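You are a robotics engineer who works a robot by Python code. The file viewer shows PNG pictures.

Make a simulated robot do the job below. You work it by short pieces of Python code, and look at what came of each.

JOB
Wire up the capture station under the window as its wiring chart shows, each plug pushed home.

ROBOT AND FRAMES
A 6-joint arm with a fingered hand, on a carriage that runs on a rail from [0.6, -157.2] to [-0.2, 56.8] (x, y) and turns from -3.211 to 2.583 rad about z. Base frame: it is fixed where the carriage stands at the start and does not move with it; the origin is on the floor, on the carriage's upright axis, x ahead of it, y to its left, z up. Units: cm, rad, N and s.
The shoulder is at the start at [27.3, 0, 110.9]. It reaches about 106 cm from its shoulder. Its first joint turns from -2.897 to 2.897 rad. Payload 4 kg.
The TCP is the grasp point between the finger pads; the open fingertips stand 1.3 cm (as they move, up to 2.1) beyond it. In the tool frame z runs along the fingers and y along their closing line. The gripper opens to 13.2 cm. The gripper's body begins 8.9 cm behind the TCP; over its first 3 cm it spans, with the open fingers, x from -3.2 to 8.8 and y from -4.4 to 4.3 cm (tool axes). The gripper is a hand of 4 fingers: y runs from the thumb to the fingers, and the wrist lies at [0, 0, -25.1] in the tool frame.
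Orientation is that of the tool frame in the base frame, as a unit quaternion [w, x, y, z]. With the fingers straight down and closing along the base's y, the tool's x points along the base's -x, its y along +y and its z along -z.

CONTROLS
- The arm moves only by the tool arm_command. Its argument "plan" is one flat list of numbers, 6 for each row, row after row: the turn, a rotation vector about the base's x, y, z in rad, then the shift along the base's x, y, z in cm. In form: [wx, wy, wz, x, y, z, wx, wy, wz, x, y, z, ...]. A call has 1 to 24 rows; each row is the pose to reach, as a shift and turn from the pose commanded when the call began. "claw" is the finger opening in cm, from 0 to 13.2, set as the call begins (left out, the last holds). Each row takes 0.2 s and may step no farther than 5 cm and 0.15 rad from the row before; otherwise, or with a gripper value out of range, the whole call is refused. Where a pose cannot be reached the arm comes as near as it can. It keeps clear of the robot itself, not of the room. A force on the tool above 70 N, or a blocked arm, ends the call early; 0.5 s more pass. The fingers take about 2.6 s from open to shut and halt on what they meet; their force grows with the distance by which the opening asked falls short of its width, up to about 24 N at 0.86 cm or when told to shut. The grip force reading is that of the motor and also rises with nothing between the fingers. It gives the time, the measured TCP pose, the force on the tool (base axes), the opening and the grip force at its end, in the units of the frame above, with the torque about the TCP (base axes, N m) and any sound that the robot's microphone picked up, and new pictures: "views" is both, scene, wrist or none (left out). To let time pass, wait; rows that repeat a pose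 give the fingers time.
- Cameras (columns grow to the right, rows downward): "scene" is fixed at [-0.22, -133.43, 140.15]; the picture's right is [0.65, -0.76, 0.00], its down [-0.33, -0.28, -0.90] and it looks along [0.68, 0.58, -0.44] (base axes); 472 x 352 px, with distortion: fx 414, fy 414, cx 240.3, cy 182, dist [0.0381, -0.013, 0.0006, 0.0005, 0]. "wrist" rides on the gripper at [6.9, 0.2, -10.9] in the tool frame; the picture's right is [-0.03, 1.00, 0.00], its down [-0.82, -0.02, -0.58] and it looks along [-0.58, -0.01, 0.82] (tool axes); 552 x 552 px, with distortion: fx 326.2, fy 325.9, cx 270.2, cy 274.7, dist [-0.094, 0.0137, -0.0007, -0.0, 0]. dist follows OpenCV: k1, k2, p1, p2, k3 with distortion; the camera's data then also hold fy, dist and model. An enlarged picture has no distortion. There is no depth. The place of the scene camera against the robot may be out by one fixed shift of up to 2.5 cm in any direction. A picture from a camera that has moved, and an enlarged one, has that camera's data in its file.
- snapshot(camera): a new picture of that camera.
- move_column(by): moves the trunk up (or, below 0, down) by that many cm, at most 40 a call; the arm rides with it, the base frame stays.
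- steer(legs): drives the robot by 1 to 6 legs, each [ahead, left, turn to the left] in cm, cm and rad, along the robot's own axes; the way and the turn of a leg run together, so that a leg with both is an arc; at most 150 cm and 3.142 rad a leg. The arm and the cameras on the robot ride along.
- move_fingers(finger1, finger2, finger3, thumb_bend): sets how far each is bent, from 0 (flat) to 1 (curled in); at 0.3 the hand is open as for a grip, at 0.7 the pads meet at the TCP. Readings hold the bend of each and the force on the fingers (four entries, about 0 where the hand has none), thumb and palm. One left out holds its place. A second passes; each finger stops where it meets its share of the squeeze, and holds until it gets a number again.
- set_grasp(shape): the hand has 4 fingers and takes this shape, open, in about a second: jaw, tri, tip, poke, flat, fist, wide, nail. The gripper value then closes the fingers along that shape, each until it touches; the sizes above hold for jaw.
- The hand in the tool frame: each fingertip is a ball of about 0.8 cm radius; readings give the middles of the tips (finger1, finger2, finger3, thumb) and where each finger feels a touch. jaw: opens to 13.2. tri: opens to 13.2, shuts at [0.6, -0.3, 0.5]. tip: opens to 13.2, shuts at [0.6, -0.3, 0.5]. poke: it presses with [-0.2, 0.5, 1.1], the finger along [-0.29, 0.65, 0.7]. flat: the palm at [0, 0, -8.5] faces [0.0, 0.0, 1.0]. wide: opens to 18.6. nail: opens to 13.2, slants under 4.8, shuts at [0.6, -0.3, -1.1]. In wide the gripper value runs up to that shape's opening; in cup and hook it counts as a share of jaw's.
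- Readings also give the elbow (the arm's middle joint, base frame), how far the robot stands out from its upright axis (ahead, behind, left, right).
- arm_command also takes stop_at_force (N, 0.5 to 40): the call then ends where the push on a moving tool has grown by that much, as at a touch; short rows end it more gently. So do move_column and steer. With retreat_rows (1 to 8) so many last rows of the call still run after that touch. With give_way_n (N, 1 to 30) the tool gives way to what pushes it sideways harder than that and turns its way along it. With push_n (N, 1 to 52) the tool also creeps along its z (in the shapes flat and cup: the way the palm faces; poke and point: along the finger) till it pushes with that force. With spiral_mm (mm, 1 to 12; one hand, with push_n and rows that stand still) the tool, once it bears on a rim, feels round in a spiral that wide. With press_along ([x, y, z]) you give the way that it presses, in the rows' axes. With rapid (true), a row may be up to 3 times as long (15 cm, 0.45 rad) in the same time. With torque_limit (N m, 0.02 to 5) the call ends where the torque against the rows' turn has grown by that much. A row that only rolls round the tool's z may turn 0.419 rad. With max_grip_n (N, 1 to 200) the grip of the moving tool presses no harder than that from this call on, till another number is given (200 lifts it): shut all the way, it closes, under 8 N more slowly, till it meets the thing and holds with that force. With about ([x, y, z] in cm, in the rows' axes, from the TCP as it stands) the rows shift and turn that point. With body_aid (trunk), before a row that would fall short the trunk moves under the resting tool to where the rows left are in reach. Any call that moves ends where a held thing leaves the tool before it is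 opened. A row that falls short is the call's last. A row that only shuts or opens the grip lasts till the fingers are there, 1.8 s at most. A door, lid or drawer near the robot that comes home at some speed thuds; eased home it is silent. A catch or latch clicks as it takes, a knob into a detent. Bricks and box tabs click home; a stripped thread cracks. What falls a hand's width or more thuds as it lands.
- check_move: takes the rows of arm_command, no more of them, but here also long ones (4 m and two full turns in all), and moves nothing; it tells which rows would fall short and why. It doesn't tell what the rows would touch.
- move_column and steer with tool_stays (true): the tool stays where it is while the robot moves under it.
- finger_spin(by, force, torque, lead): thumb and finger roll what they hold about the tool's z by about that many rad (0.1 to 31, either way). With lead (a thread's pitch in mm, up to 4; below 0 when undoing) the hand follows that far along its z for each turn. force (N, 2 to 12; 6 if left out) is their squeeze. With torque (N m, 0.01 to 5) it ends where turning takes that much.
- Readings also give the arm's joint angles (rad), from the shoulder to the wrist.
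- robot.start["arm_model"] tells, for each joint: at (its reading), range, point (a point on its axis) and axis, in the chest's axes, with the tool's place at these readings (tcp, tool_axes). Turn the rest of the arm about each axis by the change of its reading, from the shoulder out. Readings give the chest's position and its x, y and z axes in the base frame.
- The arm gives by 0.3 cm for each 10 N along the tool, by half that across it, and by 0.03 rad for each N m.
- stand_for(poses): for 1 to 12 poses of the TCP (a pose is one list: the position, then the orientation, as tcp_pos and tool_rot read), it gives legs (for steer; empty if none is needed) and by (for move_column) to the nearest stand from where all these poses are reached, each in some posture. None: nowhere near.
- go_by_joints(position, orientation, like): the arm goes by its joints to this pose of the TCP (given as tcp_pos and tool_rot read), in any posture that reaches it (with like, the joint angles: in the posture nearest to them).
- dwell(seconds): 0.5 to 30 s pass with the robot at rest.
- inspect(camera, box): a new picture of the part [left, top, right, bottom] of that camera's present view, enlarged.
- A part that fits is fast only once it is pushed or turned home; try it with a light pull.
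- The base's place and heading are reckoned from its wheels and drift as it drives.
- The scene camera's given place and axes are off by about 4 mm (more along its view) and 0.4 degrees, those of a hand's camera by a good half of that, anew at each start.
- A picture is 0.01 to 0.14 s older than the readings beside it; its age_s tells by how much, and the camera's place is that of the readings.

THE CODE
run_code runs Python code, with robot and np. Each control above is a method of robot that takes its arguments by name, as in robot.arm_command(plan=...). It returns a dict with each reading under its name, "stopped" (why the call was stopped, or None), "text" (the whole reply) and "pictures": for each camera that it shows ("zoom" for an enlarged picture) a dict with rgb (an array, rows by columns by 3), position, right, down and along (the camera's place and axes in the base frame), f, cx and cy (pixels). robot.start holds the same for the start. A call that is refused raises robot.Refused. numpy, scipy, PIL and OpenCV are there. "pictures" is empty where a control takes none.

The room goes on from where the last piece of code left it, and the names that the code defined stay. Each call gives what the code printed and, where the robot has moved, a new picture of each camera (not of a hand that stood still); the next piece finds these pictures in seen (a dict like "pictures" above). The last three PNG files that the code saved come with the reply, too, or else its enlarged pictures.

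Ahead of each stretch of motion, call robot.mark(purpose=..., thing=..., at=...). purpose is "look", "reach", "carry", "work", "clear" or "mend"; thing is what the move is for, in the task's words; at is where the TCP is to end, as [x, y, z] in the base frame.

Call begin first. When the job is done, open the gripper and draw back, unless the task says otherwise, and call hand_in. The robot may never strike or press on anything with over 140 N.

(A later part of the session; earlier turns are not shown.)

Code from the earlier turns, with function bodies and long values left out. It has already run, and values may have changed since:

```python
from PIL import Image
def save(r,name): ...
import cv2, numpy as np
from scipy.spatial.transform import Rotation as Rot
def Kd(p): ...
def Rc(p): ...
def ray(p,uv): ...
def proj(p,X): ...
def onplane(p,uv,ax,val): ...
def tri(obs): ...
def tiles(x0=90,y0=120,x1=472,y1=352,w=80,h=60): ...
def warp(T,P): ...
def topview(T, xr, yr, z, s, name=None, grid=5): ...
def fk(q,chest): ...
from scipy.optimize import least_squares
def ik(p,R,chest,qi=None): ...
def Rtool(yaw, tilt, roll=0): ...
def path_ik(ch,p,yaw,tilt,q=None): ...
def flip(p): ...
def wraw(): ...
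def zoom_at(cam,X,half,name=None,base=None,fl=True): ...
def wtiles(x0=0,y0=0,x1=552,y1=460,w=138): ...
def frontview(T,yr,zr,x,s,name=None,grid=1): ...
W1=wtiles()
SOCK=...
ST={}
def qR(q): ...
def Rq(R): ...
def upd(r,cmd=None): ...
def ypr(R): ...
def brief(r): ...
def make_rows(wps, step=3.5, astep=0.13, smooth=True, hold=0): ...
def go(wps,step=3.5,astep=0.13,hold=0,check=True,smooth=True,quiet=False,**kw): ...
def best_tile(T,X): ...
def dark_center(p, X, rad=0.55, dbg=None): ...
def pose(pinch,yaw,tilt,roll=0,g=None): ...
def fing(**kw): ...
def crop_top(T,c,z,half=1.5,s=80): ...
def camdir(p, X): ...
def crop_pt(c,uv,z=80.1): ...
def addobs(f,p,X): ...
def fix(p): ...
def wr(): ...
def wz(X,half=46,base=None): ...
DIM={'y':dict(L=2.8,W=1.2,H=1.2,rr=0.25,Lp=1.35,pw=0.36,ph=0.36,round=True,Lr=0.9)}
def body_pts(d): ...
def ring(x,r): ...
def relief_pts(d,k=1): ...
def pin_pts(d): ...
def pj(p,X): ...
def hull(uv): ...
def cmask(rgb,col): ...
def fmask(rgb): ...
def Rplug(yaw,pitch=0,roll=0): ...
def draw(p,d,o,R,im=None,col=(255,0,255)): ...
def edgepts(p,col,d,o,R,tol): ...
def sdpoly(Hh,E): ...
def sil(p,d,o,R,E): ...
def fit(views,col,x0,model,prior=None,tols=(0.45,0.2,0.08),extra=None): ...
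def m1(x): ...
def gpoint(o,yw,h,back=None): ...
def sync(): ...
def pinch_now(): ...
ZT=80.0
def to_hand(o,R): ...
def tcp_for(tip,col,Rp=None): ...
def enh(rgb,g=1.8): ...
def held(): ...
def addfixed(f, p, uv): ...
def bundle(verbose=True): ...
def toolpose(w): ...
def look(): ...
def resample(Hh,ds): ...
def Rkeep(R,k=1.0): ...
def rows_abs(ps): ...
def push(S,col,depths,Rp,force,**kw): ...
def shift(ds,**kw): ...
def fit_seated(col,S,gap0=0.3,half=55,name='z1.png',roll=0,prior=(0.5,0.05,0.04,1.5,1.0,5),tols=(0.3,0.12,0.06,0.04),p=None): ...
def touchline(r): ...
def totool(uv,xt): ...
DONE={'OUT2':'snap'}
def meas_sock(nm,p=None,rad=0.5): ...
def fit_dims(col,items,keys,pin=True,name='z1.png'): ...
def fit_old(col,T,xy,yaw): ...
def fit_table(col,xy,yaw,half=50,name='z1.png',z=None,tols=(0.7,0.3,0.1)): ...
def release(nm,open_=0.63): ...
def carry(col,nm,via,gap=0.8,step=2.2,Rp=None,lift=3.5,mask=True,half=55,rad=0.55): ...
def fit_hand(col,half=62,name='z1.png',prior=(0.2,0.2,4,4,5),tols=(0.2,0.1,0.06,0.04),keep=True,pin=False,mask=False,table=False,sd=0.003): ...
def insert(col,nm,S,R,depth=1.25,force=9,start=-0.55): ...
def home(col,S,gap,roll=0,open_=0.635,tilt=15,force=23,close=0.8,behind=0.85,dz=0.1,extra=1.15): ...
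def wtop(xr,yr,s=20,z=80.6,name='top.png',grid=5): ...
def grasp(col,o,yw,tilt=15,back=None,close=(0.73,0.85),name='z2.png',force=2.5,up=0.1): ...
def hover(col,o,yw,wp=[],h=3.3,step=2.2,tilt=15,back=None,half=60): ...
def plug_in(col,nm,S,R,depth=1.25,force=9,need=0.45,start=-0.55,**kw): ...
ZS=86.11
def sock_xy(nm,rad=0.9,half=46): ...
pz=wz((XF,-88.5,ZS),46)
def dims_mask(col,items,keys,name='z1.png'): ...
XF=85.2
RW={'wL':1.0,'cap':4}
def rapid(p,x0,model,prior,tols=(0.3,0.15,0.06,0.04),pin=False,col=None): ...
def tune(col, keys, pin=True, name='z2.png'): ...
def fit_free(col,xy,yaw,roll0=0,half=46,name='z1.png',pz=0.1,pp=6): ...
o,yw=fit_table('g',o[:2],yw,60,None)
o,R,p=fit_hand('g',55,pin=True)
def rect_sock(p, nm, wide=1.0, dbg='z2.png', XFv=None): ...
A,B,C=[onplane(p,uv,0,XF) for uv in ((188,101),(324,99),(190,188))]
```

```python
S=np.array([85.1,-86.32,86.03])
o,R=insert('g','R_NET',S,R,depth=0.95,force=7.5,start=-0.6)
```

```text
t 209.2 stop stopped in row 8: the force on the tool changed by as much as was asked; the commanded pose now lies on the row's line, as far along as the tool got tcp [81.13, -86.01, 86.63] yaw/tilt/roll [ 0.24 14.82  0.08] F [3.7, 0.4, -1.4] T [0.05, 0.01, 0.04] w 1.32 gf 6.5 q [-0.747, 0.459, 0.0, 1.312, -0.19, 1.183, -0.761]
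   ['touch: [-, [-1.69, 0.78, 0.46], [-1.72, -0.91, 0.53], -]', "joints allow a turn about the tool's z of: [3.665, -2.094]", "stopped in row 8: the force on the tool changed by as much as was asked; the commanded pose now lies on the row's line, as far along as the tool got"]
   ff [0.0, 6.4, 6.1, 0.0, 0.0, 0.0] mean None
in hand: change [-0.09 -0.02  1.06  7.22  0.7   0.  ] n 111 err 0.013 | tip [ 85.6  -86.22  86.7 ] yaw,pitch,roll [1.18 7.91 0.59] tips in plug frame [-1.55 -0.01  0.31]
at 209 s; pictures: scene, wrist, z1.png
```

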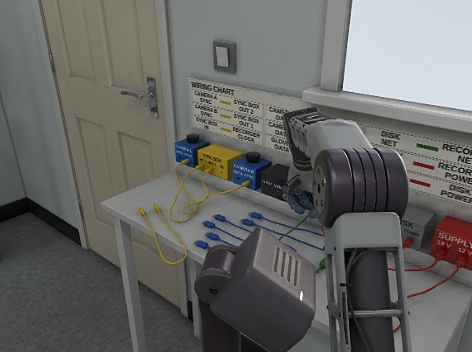

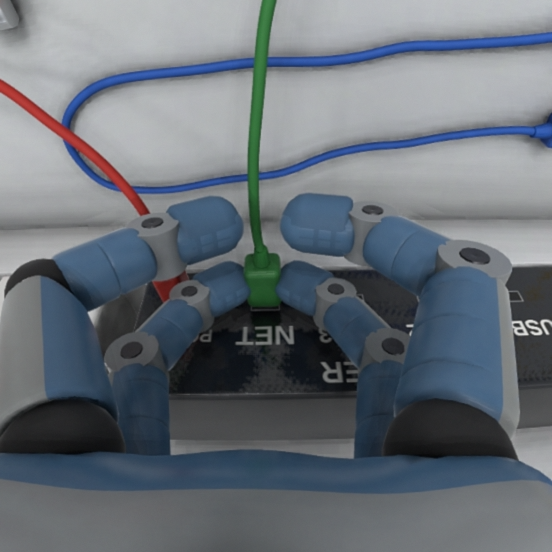

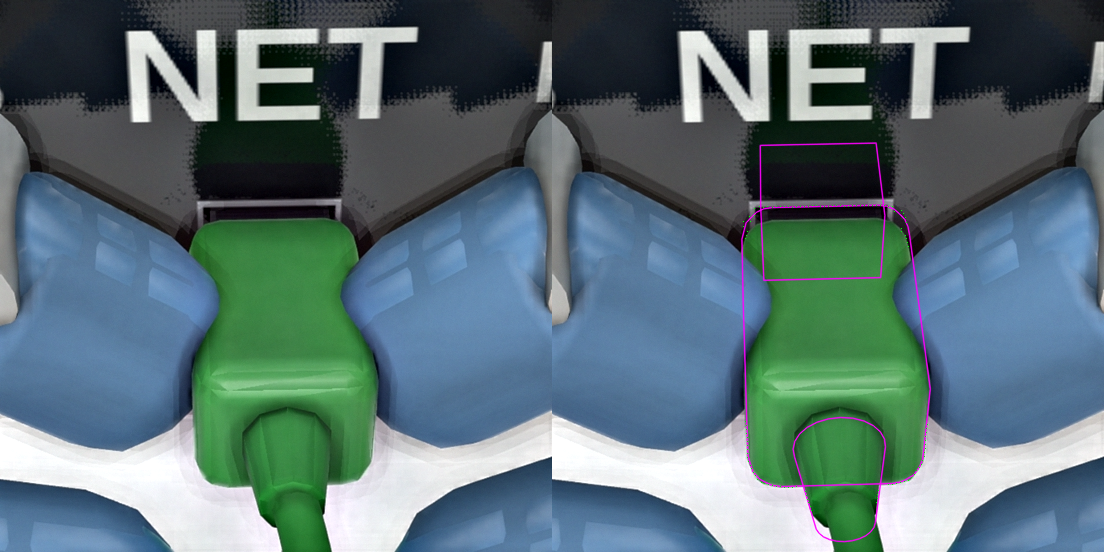

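```python
RW.update(wL=0.1,cap=10)
def home(col,S,gap,roll=0,open_=0.635,tilt=15,force=23,close=0.8,behind=0.85,dz=0.05,extra=1.15):
    d=DIM[col]
    r=fing(finger2=open_,finger3=open_); look()
    x=fit_seated(col,S,gap,name='z1.png',roll=roll,prior=(0.5,0.15,0.05,3,2,8))
    o=S+[-x[0],x[1],x[2]]; R=Rplug(*x[3:]); c=o+R@[-d['L']-behind,0,0]; c[2]=0.5*(c[2]+ZS)
    r=go([pose(c+[0,0,dz-0.3],0,tilt)],step=1.2,hold=1,quiet=True)
    r=fing(finger2=close,finger3=close); print(touchline(r)); look()
    L=max(x[0],0.2)+extra; n=int(np.ceil(L/0.25))
    r=shift([(k,0,0) for k in list(np.linspace(0,L,n+1)[1:])+[L,L]],stop_at_force=force)
    look(); p=wz(S+[-1.0,0,0.3],60,ST['w']); Image.fromarray(enh(p['rgb'],1.3)).save('z2.png')
    print('SNAP' if 'heard' in r['text'] else 'NO SOUND')
    return r
r=home('g',np.array([85.2,-86.28,86.15]),0.55,open_=0.628)
```

```text
t 210.2 bend [0.72, 0.62, 0.62, 0.91] tips [[1.84, 1.36, -1.03], [-1.81, 2.16, 0.51], [-1.81, -2.19, 0.54], [1.73, -1.39, -1.16]] ff [0.0, 0.1, 0.0, 0.0, 0.1, 0.0] gf 0.0 F [0.92, -0.19, -0.15] stop None
seated: gap,dy,dz,yaw,pitch,roll [ 0.38 -0.07  0.07  1.61  1.34  1.71] 187 0.009
t 211.9 bend [0.72, 0.71, 0.71, 0.56] tips [[1.84, 1.36, -1.03], [-1.8, 0.75, 0.16], [-1.8, -0.86, 0.09], [1.73, -1.39, -1.16]] ff [0.0, 4.6, 3.5, 0.0, 0.0, 0.0] gf 3.6 F [-0.2, 0.15, 0.08] stop None
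['touch: [-, [-2.01, 0.29, -0.03], [-2.03, -0.36, 0.01], -]']
t 213.9 stop stopped in row 8: the force on the tool changed by as much as was asked; the commanded pose now lies on the row's line, as far along as the tool got tcp [80.0, -86.14, 85.56] yaw/tilt/roll [ 0.23 14.48 -0.03] F [-6.6, 0.1, -0.9] T [-0.01, -0.03, -0.01] w 1.32 gf 5.5 q [-0.761, 0.442, 0.0, 1.367, -0.192, 1.157, -0.742]
   ['touch: [-, [-2.14, 0.36, -0.04], [-2.06, -0.41, 0.03], -]', "joints allow a turn about the tool's z of: [3.665, -2.269]", 'heard: snap', "stopped in row 8: the force on the tool changed by as much as was asked; the commanded pose now lies on the row's line, as far along as the tool got"]
   ff [0.0, 6.2, 4.6, 0.0, 0.1, 0.0] mean None
SNAP
at 214 s; pictures: scene, wrist, z1.png, z2.png
```

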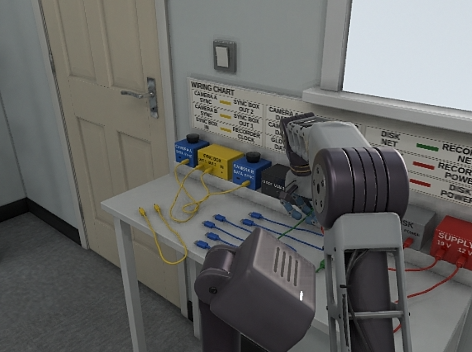

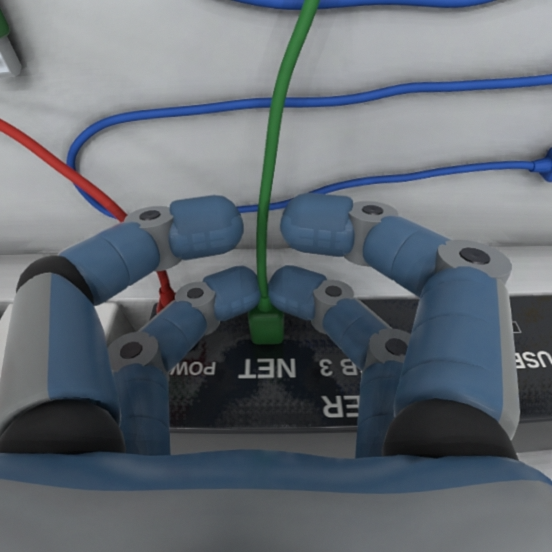

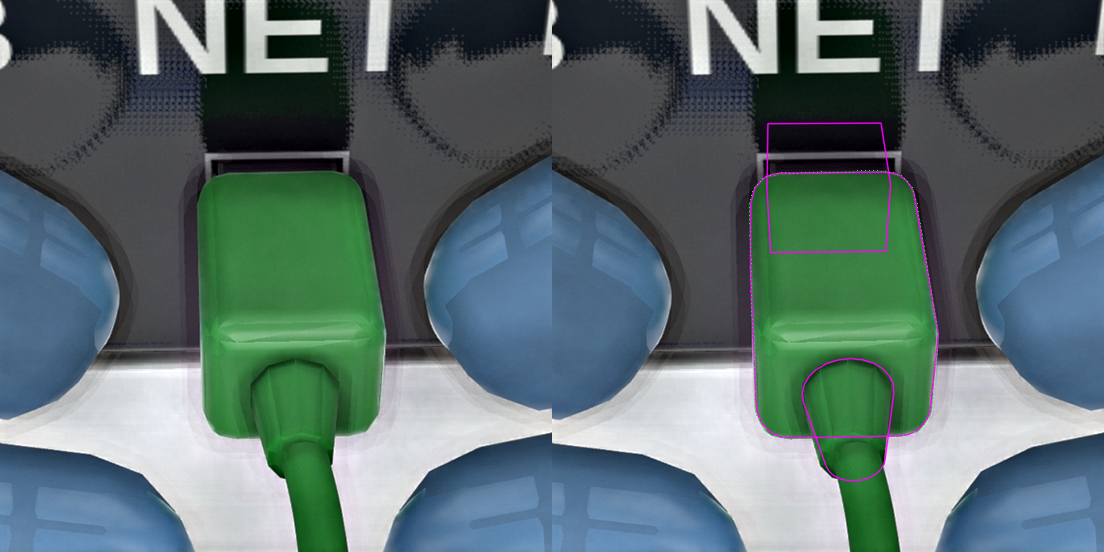

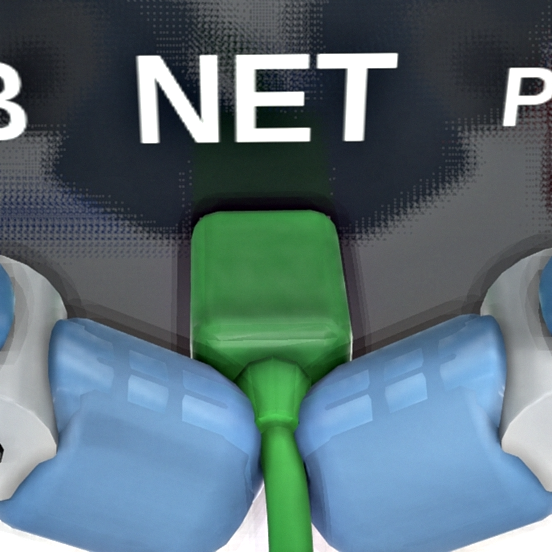

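```python
DONE['R_NET']='snap'
print(onplane(ST['w'],(10,70),2,80.8))
wp=release('RECORDER NET',0.645)
robot.mark(purpose='reach',thing='other plug of the green cable',at=[68,-97,81])
r=go(wp+[pose((76,-92,92),15,15),pose((74,-95,92),25,15)],step=2.4,hold=1)
look(); W7=wtop((54,88),(-118,-76),24,z=80.7)
```

```text
[ 73.99 -96.13  80.8 ]
t 215.2 bend [0.72, 0.64, 0.64, 0.57] tips [[1.84, 1.36, -1.03], [-1.8, 2.07, 0.12], [-1.79, -2.08, 0.15], [1.73, -1.39, -1.16]] ff [0.0, 0.0, 2.9, 0.1, 0.0, 0.1] gf 1.6 F [-2.48, 0.89, 0.9] stop None
t 217.1 stop None tcp [72.36, -95.73, 92.0] yaw/tilt/roll [25.2  15.34  0.11] F [0.0, 0.7, -0.2] T [-0.01, 0.0, -0.02] w 1.31 gf 0.0 q [-0.674, 0.089, 0.0, 1.689, -0.068, 1.103, -1.306]
   ["joints allow a turn about the tool's z of: [4.189, -1.571]"]
at 217 s; pictures: scene, wrist, top.png
```

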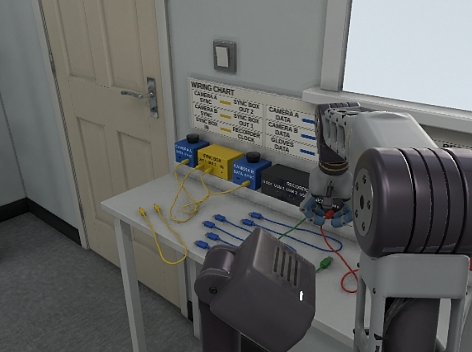

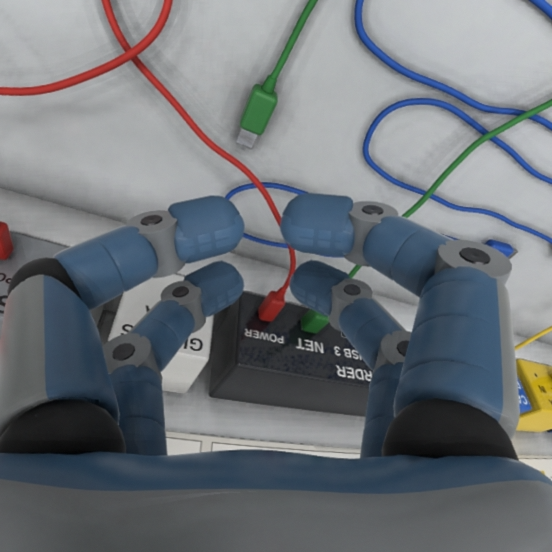

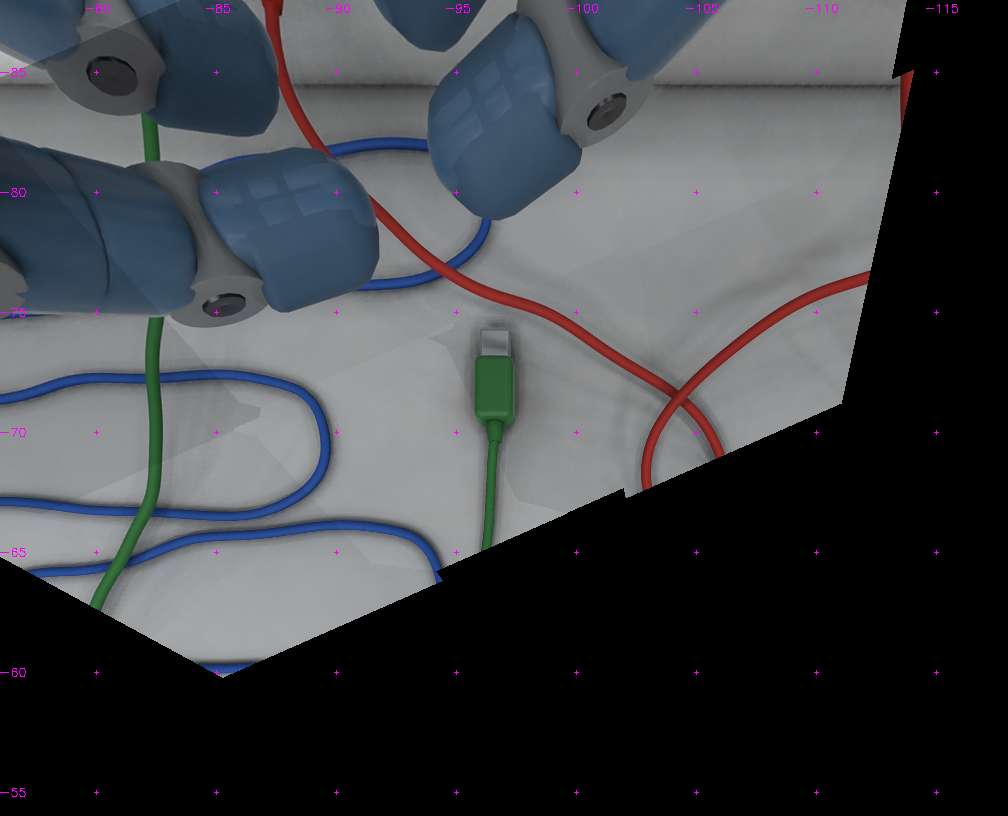

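```python
RW.update(wL=0.3,cap=10)
o,yw,Rf=fit_free('g',(72.9,-96.6),-1,0,half=46)
s=save(robot.inspect(camera='scene',box=[250,200,370,290]),'z2.png')
```

```text
front [ 73.02 -96.55  80.58] yaw,pitch,roll,dz [ 0.73 -1.39  6.11 -0.17] 204 0.013
at 217 s; pictures: z1.png, z2.png
```

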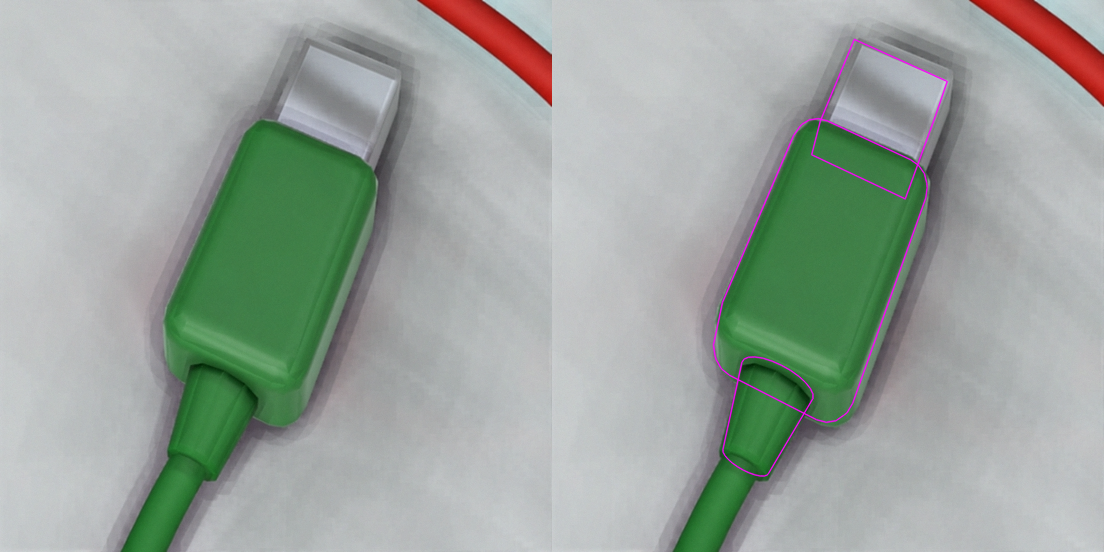

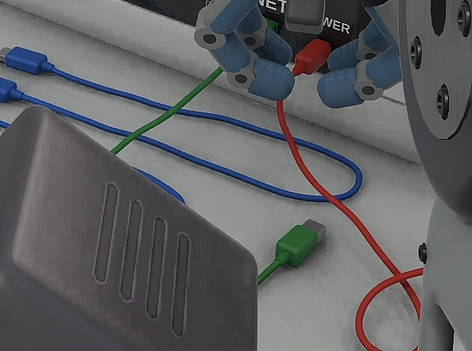

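```python
r=fing(finger2=0.622,finger3=0.622); look()
o,yw=hover('g',np.array([73.0,-96.55,80.7]),0.7,[pose((71,-96.3,87.5),6,15)],back=1.6)
o,R,p=grasp('g',o,yw,back=1.6,close=(0.72,0.84))
```

```text
t 218.0 bend [0.72, 0.62, 0.62, 0.52] tips [[1.84, 1.36, -1.03], [-1.8, 2.14, 0.51], [-1.87, -2.06, 0.47], [1.73, -1.39, -1.16]] ff [0.1, 0.0, 0.0, 0.0, 0.0, 0.0] gf 0.1 F [-0.17, 0.09, -0.15] stop None
t 219.6 stop None tcp [69.68, -96.5, 83.09] yaw/tilt/roll [ 0.34 15.06 -0.05] F [1.3, 0.3, -0.2] T [0.0, 0.0, -0.03] w 1.31 gf 0.1 q [-0.759, 0.112, 0.0, 1.901, -0.223, 0.951, -0.698]
   ["joints allow a turn about the tool's z of: [3.665, -2.269]"]
plug front [ 72.99 -96.71] z 80.7 yaw -0.3 [323] 0.03
down: stop True F [0.1, 0.3, 0.1] ff [0.0, 0.6, 0.2, 0.0, 0.1, 0.0] ['touch: [-, [-1.41, 2.0, 1.54], -, -]'] q [-0.754, 0.127, 0.0, 1.939, -0.222, 0.895, -0.684]
pinch [ 71.52 -96.68  81.07] want [ 71.39 -96.7   81.  ]
t 222.5 bend [0.72, 0.65, 0.67, 0.52] tips [[1.84, 1.36, -1.03], [-1.76, 1.44, 0.59], [-1.79, -1.28, 0.61], [1.73, -1.39, -1.16]] ff [0.0, 7.1, 5.3, 0.0, 0.0, 0.0] gf 6.2 F [0.01, 0.28, 1.39] stop None
t 223.4 bend [0.72, 0.66, 0.67, 0.52] tips [[1.84, 1.36, -1.03], [-1.76, 1.44, 0.59], [-1.8, -1.2, 0.64], [1.73, -1.39, -1.16]] ff [0.0, 9.2, 7.8, 0.0, 0.0, 0.0] gf 8.8 F [-0.18, 0.51, 1.88] stop None
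['touch: [-, [-1.81, 0.97, 0.72], [-1.67, -0.65, 0.55], -]']
in hand: change [ 0.11  0.14 -1.34 -0.05 -0.06  0.03] n 124 err 0.008 | tip [ 74.18 -96.64  80.73] yaw,pitch,roll [-1.65 -0.05 -0.06] tips in plug frame [-1.57  0.01  0.27]
at 223 s; pictures: scene, wrist, z1.png, z2.png
```

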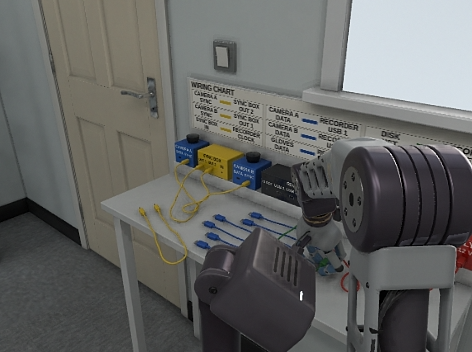

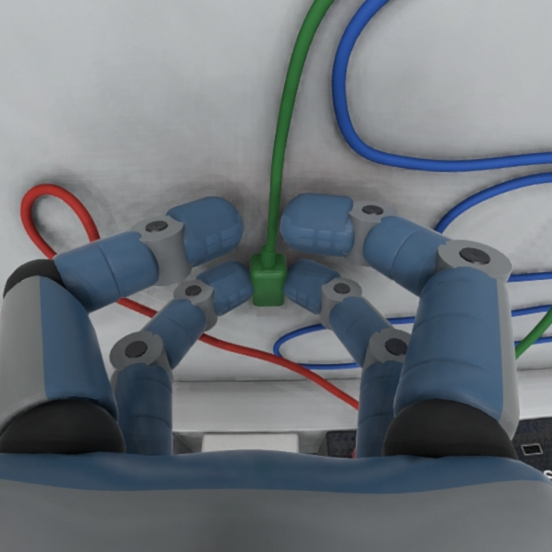

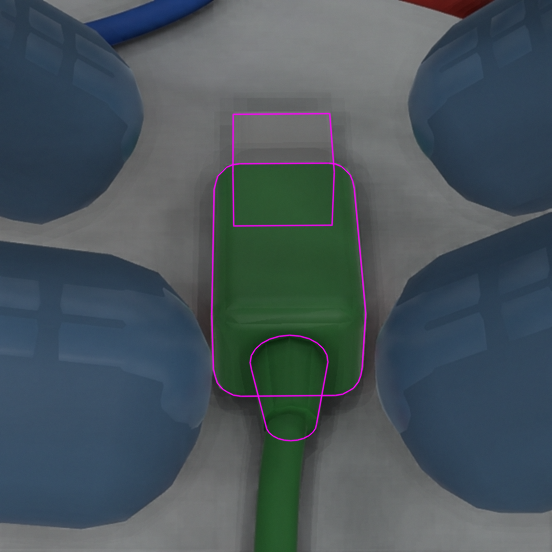

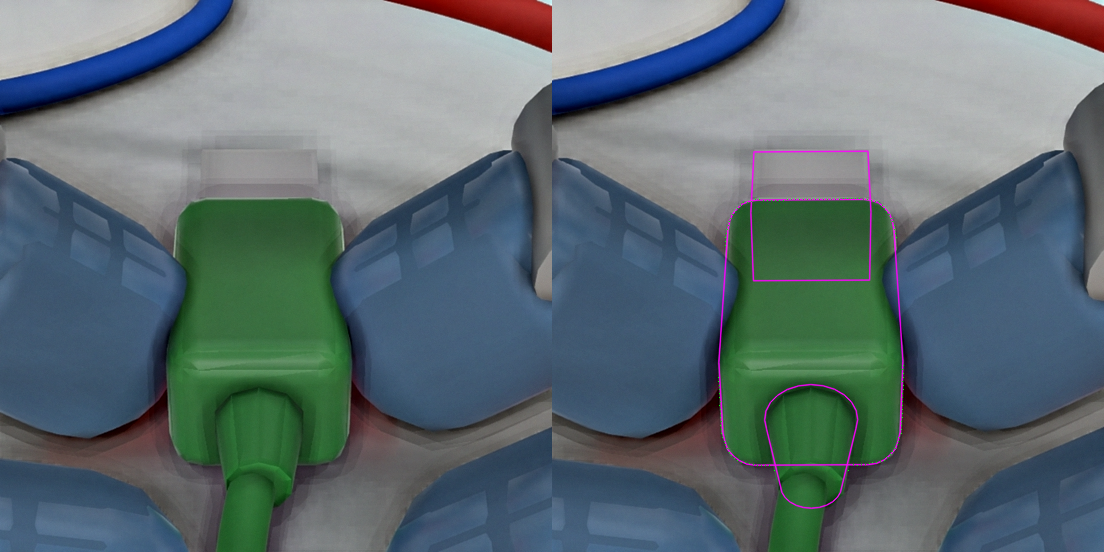

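```python
o,R,p=carry('g','D_NET',[(ST['p']+[-1.2,0,2.5],ST['R']),pose((70.8,-98,87.5),0,15),pose((75.5,-104.5,89),0,15)],lift=0,step=2.2)
o,R,p=fit_hand('g',55,pin=True)
```

```text
t 226.2 stop None tcp [79.91, -106.49, 86.44] yaw/tilt/roll [ 1.42 15.18  0.27] F [0.4, -0.5, -0.3] T [0.02, 0.0, 0.0] w 1.27 gf 7.5 q [-0.447, 0.148, 0.0, 1.766, -0.127, 0.988, -1.082]
   ['touch: [-, [-1.84, 0.87, 0.62], [-1.89, -0.75, 0.51], -]', "joints allow a turn about the tool's z of: [4.014, -1.92]"]
[0.1, 7.2, 7.3, 0.0, 0.0, 0.0]
in hand: change [-0.    0.01 -0.21  1.16 -0.03  0.  ] n 113 err 0.005 | tip [  84.41 -106.26   86.13] yaw,pitch,roll [-0.5   1.53 -0.22] tips in plug frame [-1.56  0.    0.27]
in hand: change [-0.    0.   -0.03  0.02 -0.08  0.  ] n 166 err 0.004 | tip [  84.41 -106.26   86.13] yaw,pitch,roll [-0.53  1.55 -0.3 ] tips in plug frame [-1.56  0.    0.27]
at 226 s; pictures: scene, wrist, z1.png
```

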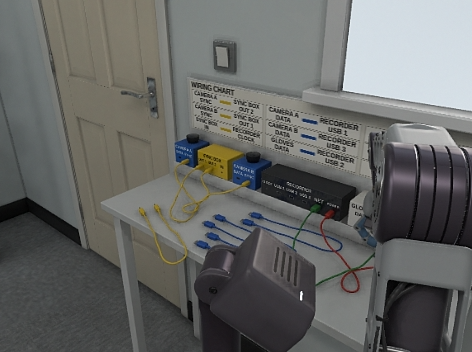

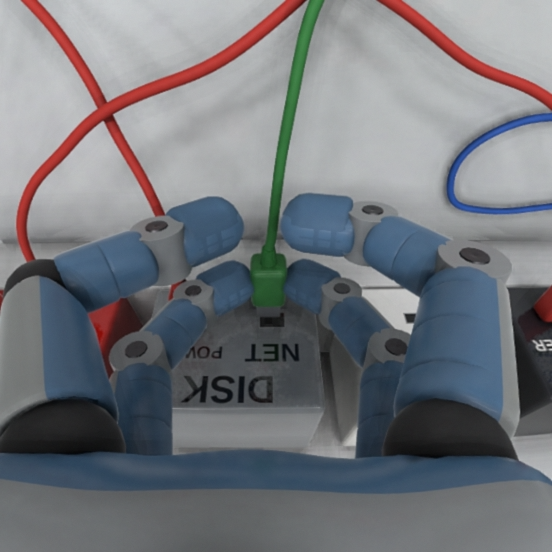

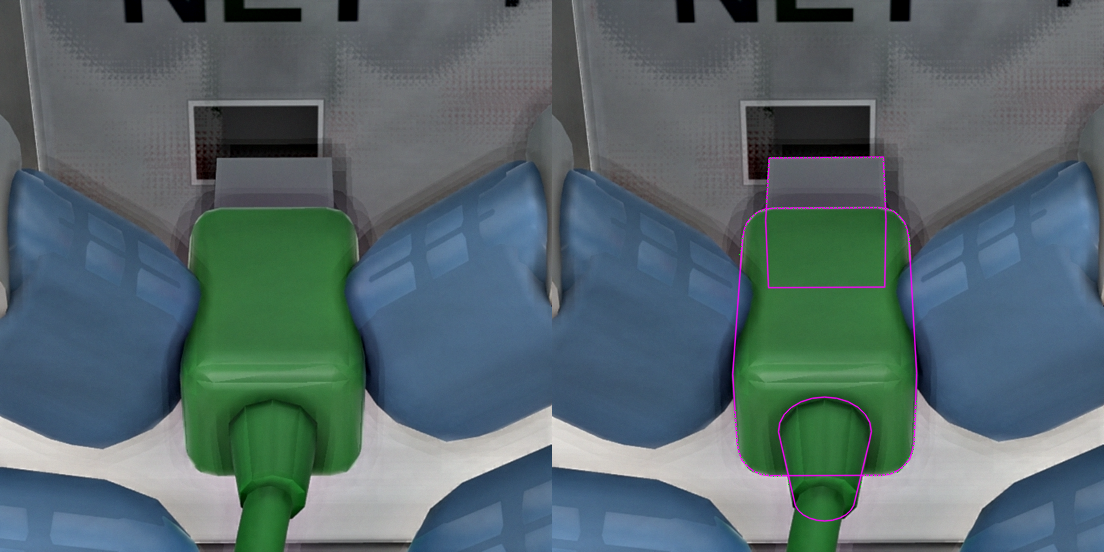

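```python
def frame(p,TL,TR,BL,wtrue=None):
    A,B,C=[onplane(p,uv,0,XF) for uv in (TL,TR,BL)]; c=(B+C)/2; w_=A[1]-B[1]
    v=c-p['position']; dist=np.linalg.norm(v); v/=dist
    # slide along the sight line: least squares to the known plane and height (and size)
    num=v[2]*(ZS-c[2])/0.1**2; den=(v[0]**2+v[2]**2)/0.1**2
    if wtrue: num+=dist*(wtrue/w_-1)/0.12**2; den+=1/0.12**2
    S=c+v*num/den
    print('w %.3f h %.3f'%(w_,A[2]-C[2]),'centre',c,'roll %.1f'%np.degrees((A[2]-B[2])/w_),'->',S); return S
S=frame(p,(189,100.5),(323.5,99.5),(191,185),1.42)
RW.update(wL=0.1,cap=10)
r=plug_in('g','D_NET',S,R,depth=0.95,force=7.5,need=0.3,open_=0.632)
```

```text
w 1.403 h 1.044 centre [  85.2  -106.07   86.22] roll -0.0 -> [  85.3  -106.07   86.16]
t 228.1 stop None tcp [81.43, -106.09, 86.54] yaw/tilt/roll [ 2.14 13.34  0.56] F [-4.0, 0.0, -1.5] T [0.0, 0.0, -0.01] w 1.27 gf 6.1 q [-0.428, 0.199, 0.0, 1.691, -0.096, 1.037, -1.131]
   ['touch: [-, [-1.78, 0.99, 0.41], [-1.83, -0.72, 0.53], -]', "joints allow a turn about the tool's z of: [4.014, -1.745]"]
   ff [0.1, 5.6, 6.9, 0.0, 0.2, 0.0] mean None
in hand: change [-0.16  0.08 -4.47  4.36  0.45  0.  ] n 104 err 0.012 | tip [  85.95 -106.13   86.23] yaw,pitch,roll [-4.16  4.1   0.41] tips in plug frame [-1.44 -0.17  0.45]
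t 229.4 bend [0.72, 0.63, 0.63, 0.95] tips [[1.84, 1.36, -1.03], [-1.74, 1.98, 0.48], [-1.77, -1.88, 0.54], [1.73, -1.39, -1.16]] ff [0.0, 0.0, 0.0, 0.0, 0.0, 0.1] gf 0.0 F [-1.0, -0.44, 0.03] stop None
seated: gap,dy,dz,yaw,pitch,roll [ 0.67 -0.12  0.04 -5.07  1.44 -0.55] 199 0.01
t 231.4 bend [0.72, 0.71, 0.71, 0.56] tips [[1.84, 1.36, -1.03], [-1.82, 0.93, 0.02], [-1.79, -0.87, 0.09], [1.73, -1.39, -1.16]] ff [0.0, 3.7, 5.2, 0.0, 0.0, 0.0] gf 4.9 F [-0.03, 0.09, 0.01] stop None
['touch: [-, [-1.95, 0.3, 0.24], [-1.94, -0.35, 0.23], -]']
t 233.4 stop stopped in row 8: the force on the tool changed by as much as was asked; the commanded pose now lies on the row's line, as far along as the tool got tcp [80.07, -105.78, 85.87] yaw/tilt/roll [-0.21 14.82  0.14] F [-4.5, -2.0, 0.5] T [-0.03, 0.0, -0.07] w 1.33 gf 5.4 q [-0.461, 0.164, 0.0, 1.759, -0.14, 0.99, -1.031]
   ['touch: [-, [-1.92, 0.21, 0.06], [-2.02, -0.44, 0.08], -]', "joints allow a turn about the tool's z of: [4.014, -1.92]", 'heard: snap', "stopped in row 8: the force on the tool changed by as much as was asked; the commanded pose now lies on the row's line, as far along as the tool got"]
   ff [0.2, 3.6, 7.2, 0.0, 0.1, 0.1] mean None
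SNAP
at 233 s; pictures: scene, wrist, z0.png, z1.png, z2.png
```

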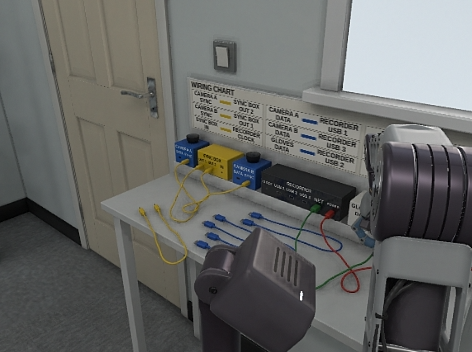

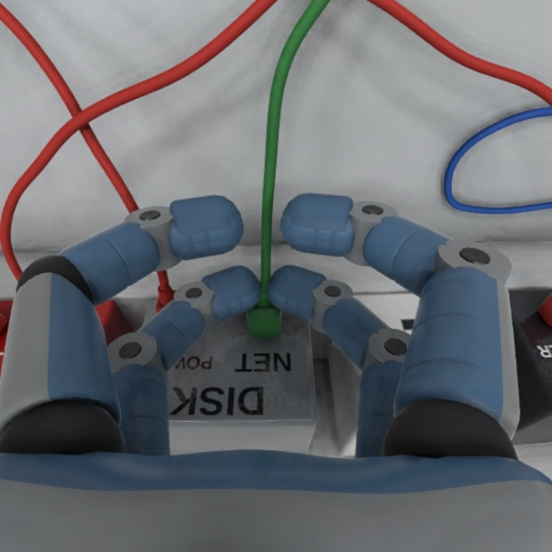

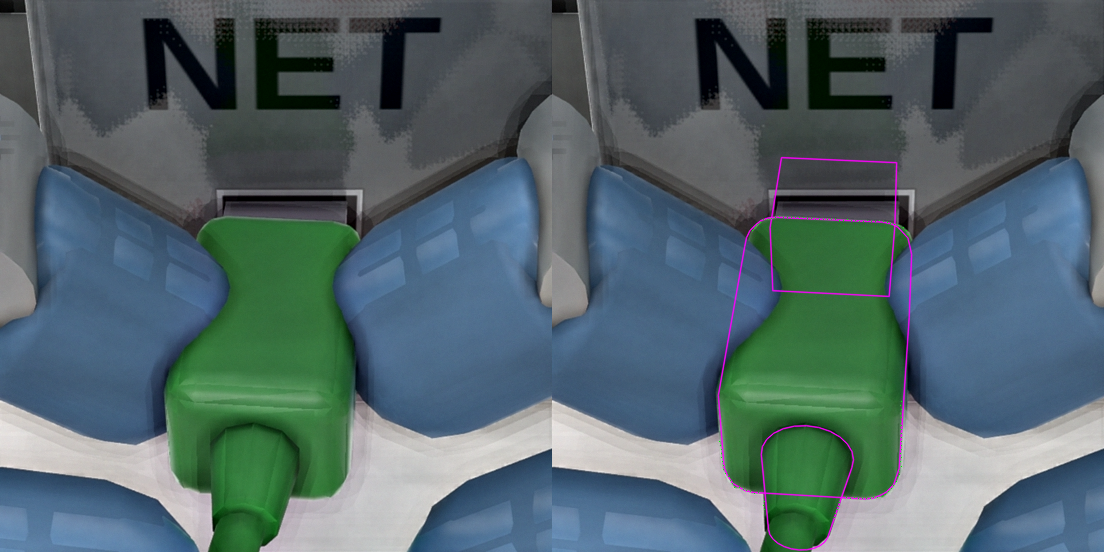

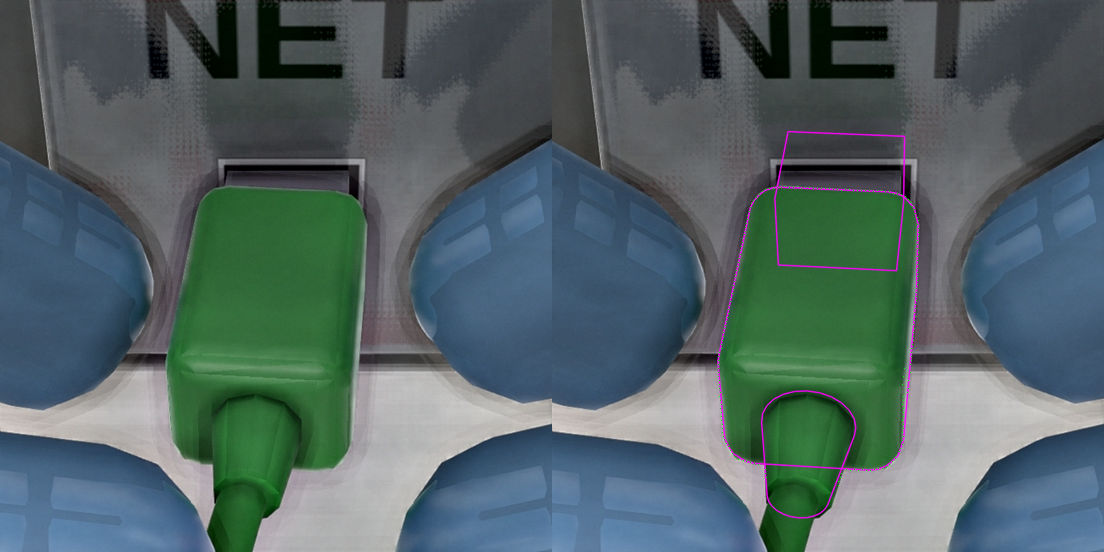

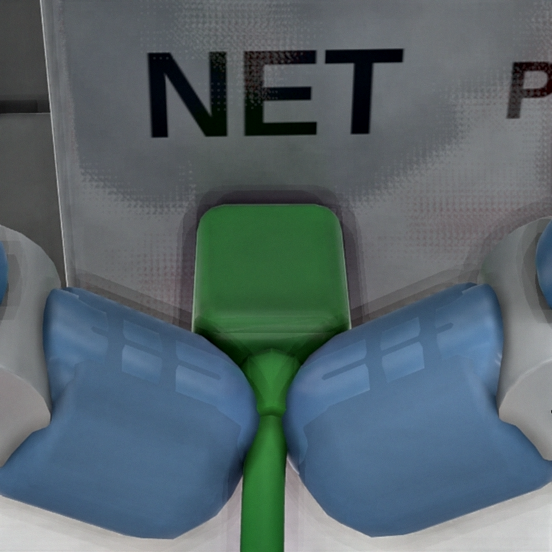

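```python
wp=release('DISK NET',0.65)
robot.mark(purpose='reach',thing='front plug of the rear blue cable',at=[74.6,-73.5,81])
r=go(wp+[pose((76,-97,92),15,15),pose((74,-80,92),50,15),pose((73.5,-74,90),62,15)],step=2.8,hold=1)
look(); W8=wtop((54,88),(-92,-56),26,z=80.5)
hsv=cv2.cvtColor(ST['w']['rgb'],cv2.COLOR_RGB2HSV)
for nm,uv in (('finger',(205,225)),('finger',(315,225)),('finger',(225,285)),('finger',(305,285))): print(nm,hsv[uv[1],uv[0]])
```

```text
t 234.7 bend [0.72, 0.65, 0.67, 0.57] tips [[1.84, 1.36, -1.03], [-1.75, 1.68, 0.51], [-1.79, -1.37, 0.28], [1.73, -1.39, -1.16]] ff [0.0, 0.0, 0.8, 0.0, 0.0, 0.0] gf 0.1 F [-1.57, -0.54, 0.18] stop None
t 237.9 stop None tcp [72.66, -75.37, 90.01] yaw/tilt/roll [61.86 15.28  0.23] F [-0.6, 0.9, 0.0] T [0.01, 0.0, 0.01] w 1.32 gf 0.1 q [-0.866, 0.456, 0.0, 1.23, 0.061, 1.197, -1.791]
   ["joints allow a turn about the tool's z of: [4.712, -1.222]"]
finger [105 102 117]
finger [105 104 115]
finger [104 109  84]
finger [104 109  84]
at 238 s; pictures: scene, wrist, top.png
```

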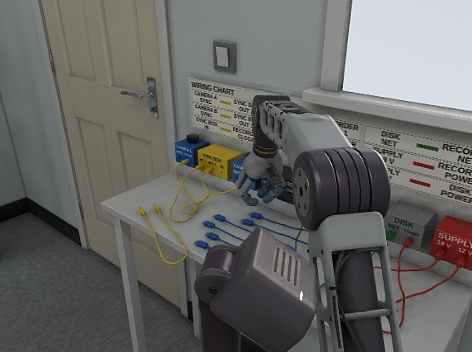

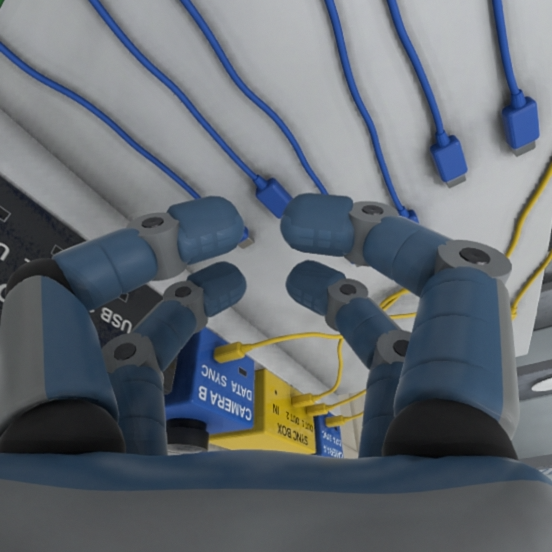

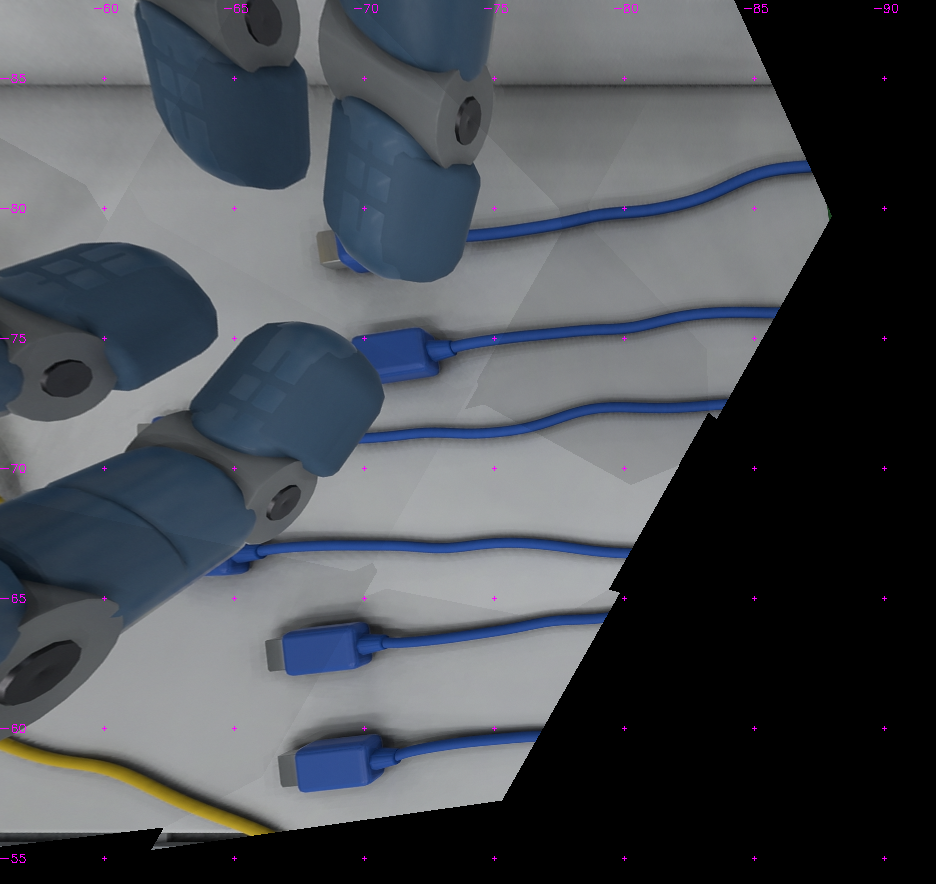

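```python
DIM['b']=dict(L=2.8,W=1.8,H=1.1,rr=0.25,Lp=1.1,pw=1.2,ph=0.45,round=False,Lr=0.82,r1=0.4,r2=0.25)
pb1=wz((63.1,-68.3,80.5),46,ST['w']); pb2=wz((58.7,-68.8,80.5),50,ST['w'])
pb3=flip(fix(best_tile(W1,np.array([62.8,-68.6,80.5])))); pb4=robot.inspect(camera='scene',box=[188,222,248,267])['pictures']['zoom']
hsv=cv2.cvtColor(pb1['rgb'],cv2.COLOR_RGB2HSV); print(hsv[276,276],hsv[300,250],hsv[300,330])
def joint(col,items,keys,pin=True,name='z1.png',iters=3):
    d0=DIM[col]; poses=[]
    for p_,xy,yw_ in items:
        m0=lambda x:(d0,np.r_[x[:2],ZT+d0['H']/2],Rplug(x[2]))
        poses.append(fit([p_],col,[xy[0],xy[1],yw_],m0,tols=(1.0,0.5,0.25))[0])
    x=np.r_[[d0[k] for k in keys],np.ravel(poses)]; nk=len(keys)
    def m(x,i):
        d=dict(d0); d.update(dict(zip(keys,x[:nk]))); q=x[nk+3*i:nk+3*i+3]; return d,np.r_[q[:2],ZT+d['H']/2],Rplug(q[2])
    for tol in (0.25,0.12,0.06):
        Es=[]
        for i,(p_,_,_) in enumerate(items):
            d,o,R=m(x,i); E,sc=edgepts(p_,col,d,o,R,tol); a=pj(p_,np.array([[-d['L']-d['Lr']*0.75,0,0],[0,0,0]])@R.T+o); Es.append((E[(E-a[0])@(a[1]-a[0])>0],sc))
        def f(x):
            q=np.concatenate([sil(items[i][0],*m(x,i),E)/sc/0.1 for i,(E,sc) in enumerate(Es)]); c=tol*3
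            return np.sign(q)*np.sqrt(c*c*np.log1p((q/c)**2))
        x=least_squares(f,x,x_scale='jac',max_nfev=15).x
    print(dict(zip(keys,np.round(x[:nk],3))),x[nk:].reshape(-1,3))
    ims=[draw(p_,*m(x,i),enh(p_['rgb'],1.2)) for i,(p_,_,_) in enumerate(items)]
    ims=[cv2.copyMakeBorder(im,0,552-im.shape[0],0,0,cv2.BORDER_CONSTANT) for im in ims]
    Image.fromarray(np.hstack(ims)).save(name); return dict(zip(keys,x[:nk]))
Xs=onplane(pb4,proj(pb4,(64,-67.6,80.5)),2,80.5)
res=joint('b',[(pb1,(62.9,-67.2),95),(pb3,(62.7,-67.4),95),(pb4,(63.8,-67.7),95)],['L','W','H','rr','r1','r2'])
```

```text
[111 163 142] [111 165 141] [111 165 142]
{'L': np.float64(2.745), 'W': np.float64(1.585), 'H': np.float64(1.025), 'rr': np.float64(0.253), 'r1': np.float64(0.388), 'r2': np.float64(0.243)} [[ 62.89 -67.24  96.63]
 [ 62.91 -67.28  96.06]
 [ 63.55 -68.15  96.89]]
at 238 s; pictures: z1.png
```

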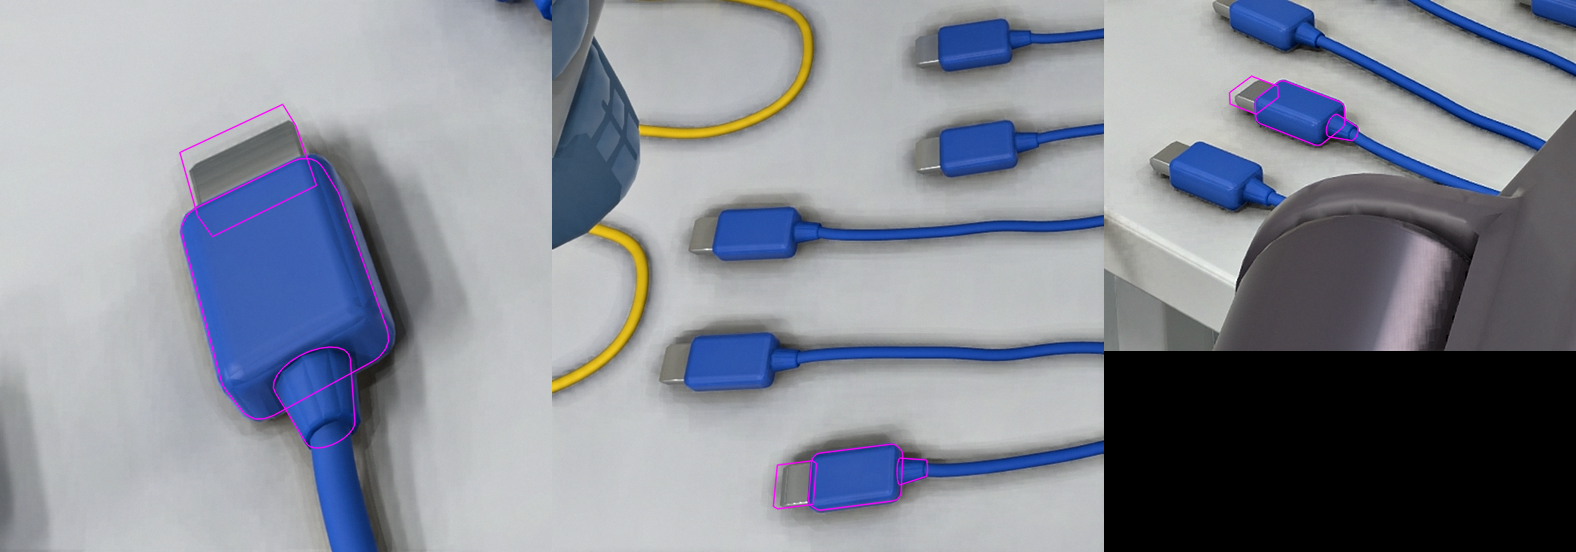

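```python
DIM['b'].update(L=2.75,W=1.65,H=1.06,rr=0.25,Lp=0.9,r1=0.39,r2=0.25)
RW.update(wL=0.3,cap=10)
r=fing(finger2=0.617,finger3=0.617); look()
o,yw=hover('b',np.array([74.2,-69.9,80.53]),96,[pose((74.3,-72.3,86.5),88,15)],back=1.7)
```

```text
t 238.8 bend [0.72, 0.61, 0.61, 0.53] tips [[1.84, 1.36, -1.03], [-1.82, 2.37, 0.43], [-1.82, -2.21, 0.5], [1.73, -1.39, -1.16]] ff [0.1, 0.0, 0.0, 0.0, 0.0, 0.0] gf 0.0 F [-0.05, 0.03, -0.13] stop None
t 240.5 stop None tcp [74.5, -73.31, 83.2] yaw/tilt/roll [96.54 15.22  0.03] F [-0.1, 0.4, 0.2] T [0.02, 0.01, -0.01] w 1.32 gf 0.1 q [-0.812, 0.597, 0.0, 1.171, 0.216, 1.206, -2.494]
   ["joints allow a turn about the tool's z of: [5.411, -0.524]"]
plug front [ 74.07 -69.83] z 80.53 yaw 98.7 [276] 0.019
at 241 s; pictures: scene, wrist, z1.png
```

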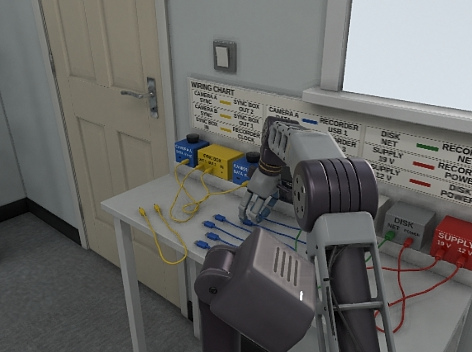

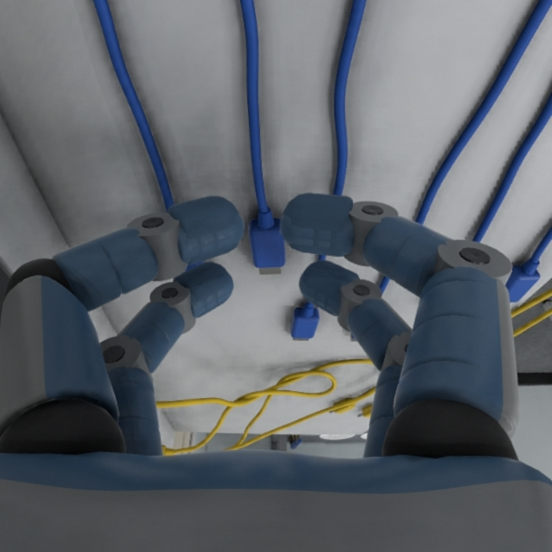

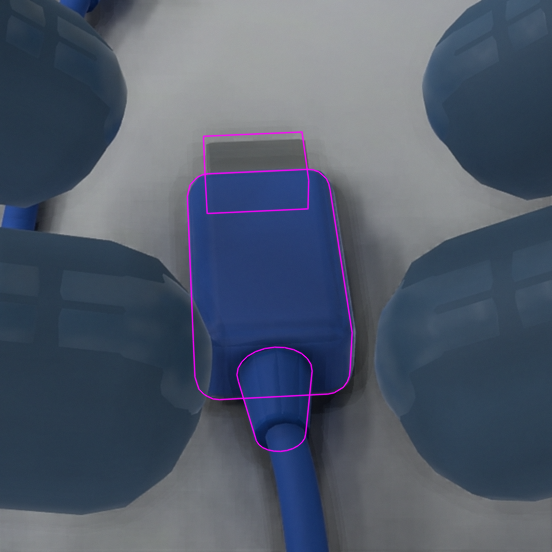

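```python
o,R,p=grasp('b',o-0.15*Rplug(yw)[:,1],yw,back=1.7,close=(0.71,0.83),up=0.06)
```

```text
down: stop True F [0.4, -0.9, 4.1] ff [0.0, 3.0, 1.1, 0.0, 0.0, 0.0] ['touch: [-, [-1.41, 2.26, 1.52], [-1.39, -2.44, 1.4], -]'] q [-0.808, 0.609, 0.0, 1.208, 0.222, 1.164, -2.543]
pinch [ 74.55 -71.75  81.2 ] want [ 74.47 -71.49  81.  ]
t 243.6 bend [0.72, 0.64, 0.67, 0.52] tips [[1.84, 1.36, -1.03], [-1.79, 1.55, 0.64], [-1.81, -1.35, 0.7], [1.73, -1.39, -1.16]] ff [0.0, 7.3, 4.1, 0.0, 0.0, 0.0] gf 5.7 F [0.13, -0.38, 4.12] stop None
t 244.4 bend [0.72, 0.65, 0.67, 0.52] tips [[1.84, 1.36, -1.03], [-1.84, 1.53, 0.59], [-1.82, -1.16, 0.61], [1.73, -1.39, -1.16]] ff [0.0, 11.6, 7.8, 0.1, 0.0, 0.0] gf 9.1 F [-0.22, 0.21, 3.82] stop None
['touch: [-, [-1.67, 1.15, 0.96], [-1.85, -0.69, 0.62], -]']
in hand: change [-0.08  0.18 -0.68  0.88 -0.32  0.02] n 128 err 0.011 | tip [ 73.94 -69.03  80.59] yaw,pitch,roll [98.02  0.88 -0.32] tips in plug frame [-1.79 -0.01  0.59]
at 244 s; pictures: scene, wrist, z2.png
```

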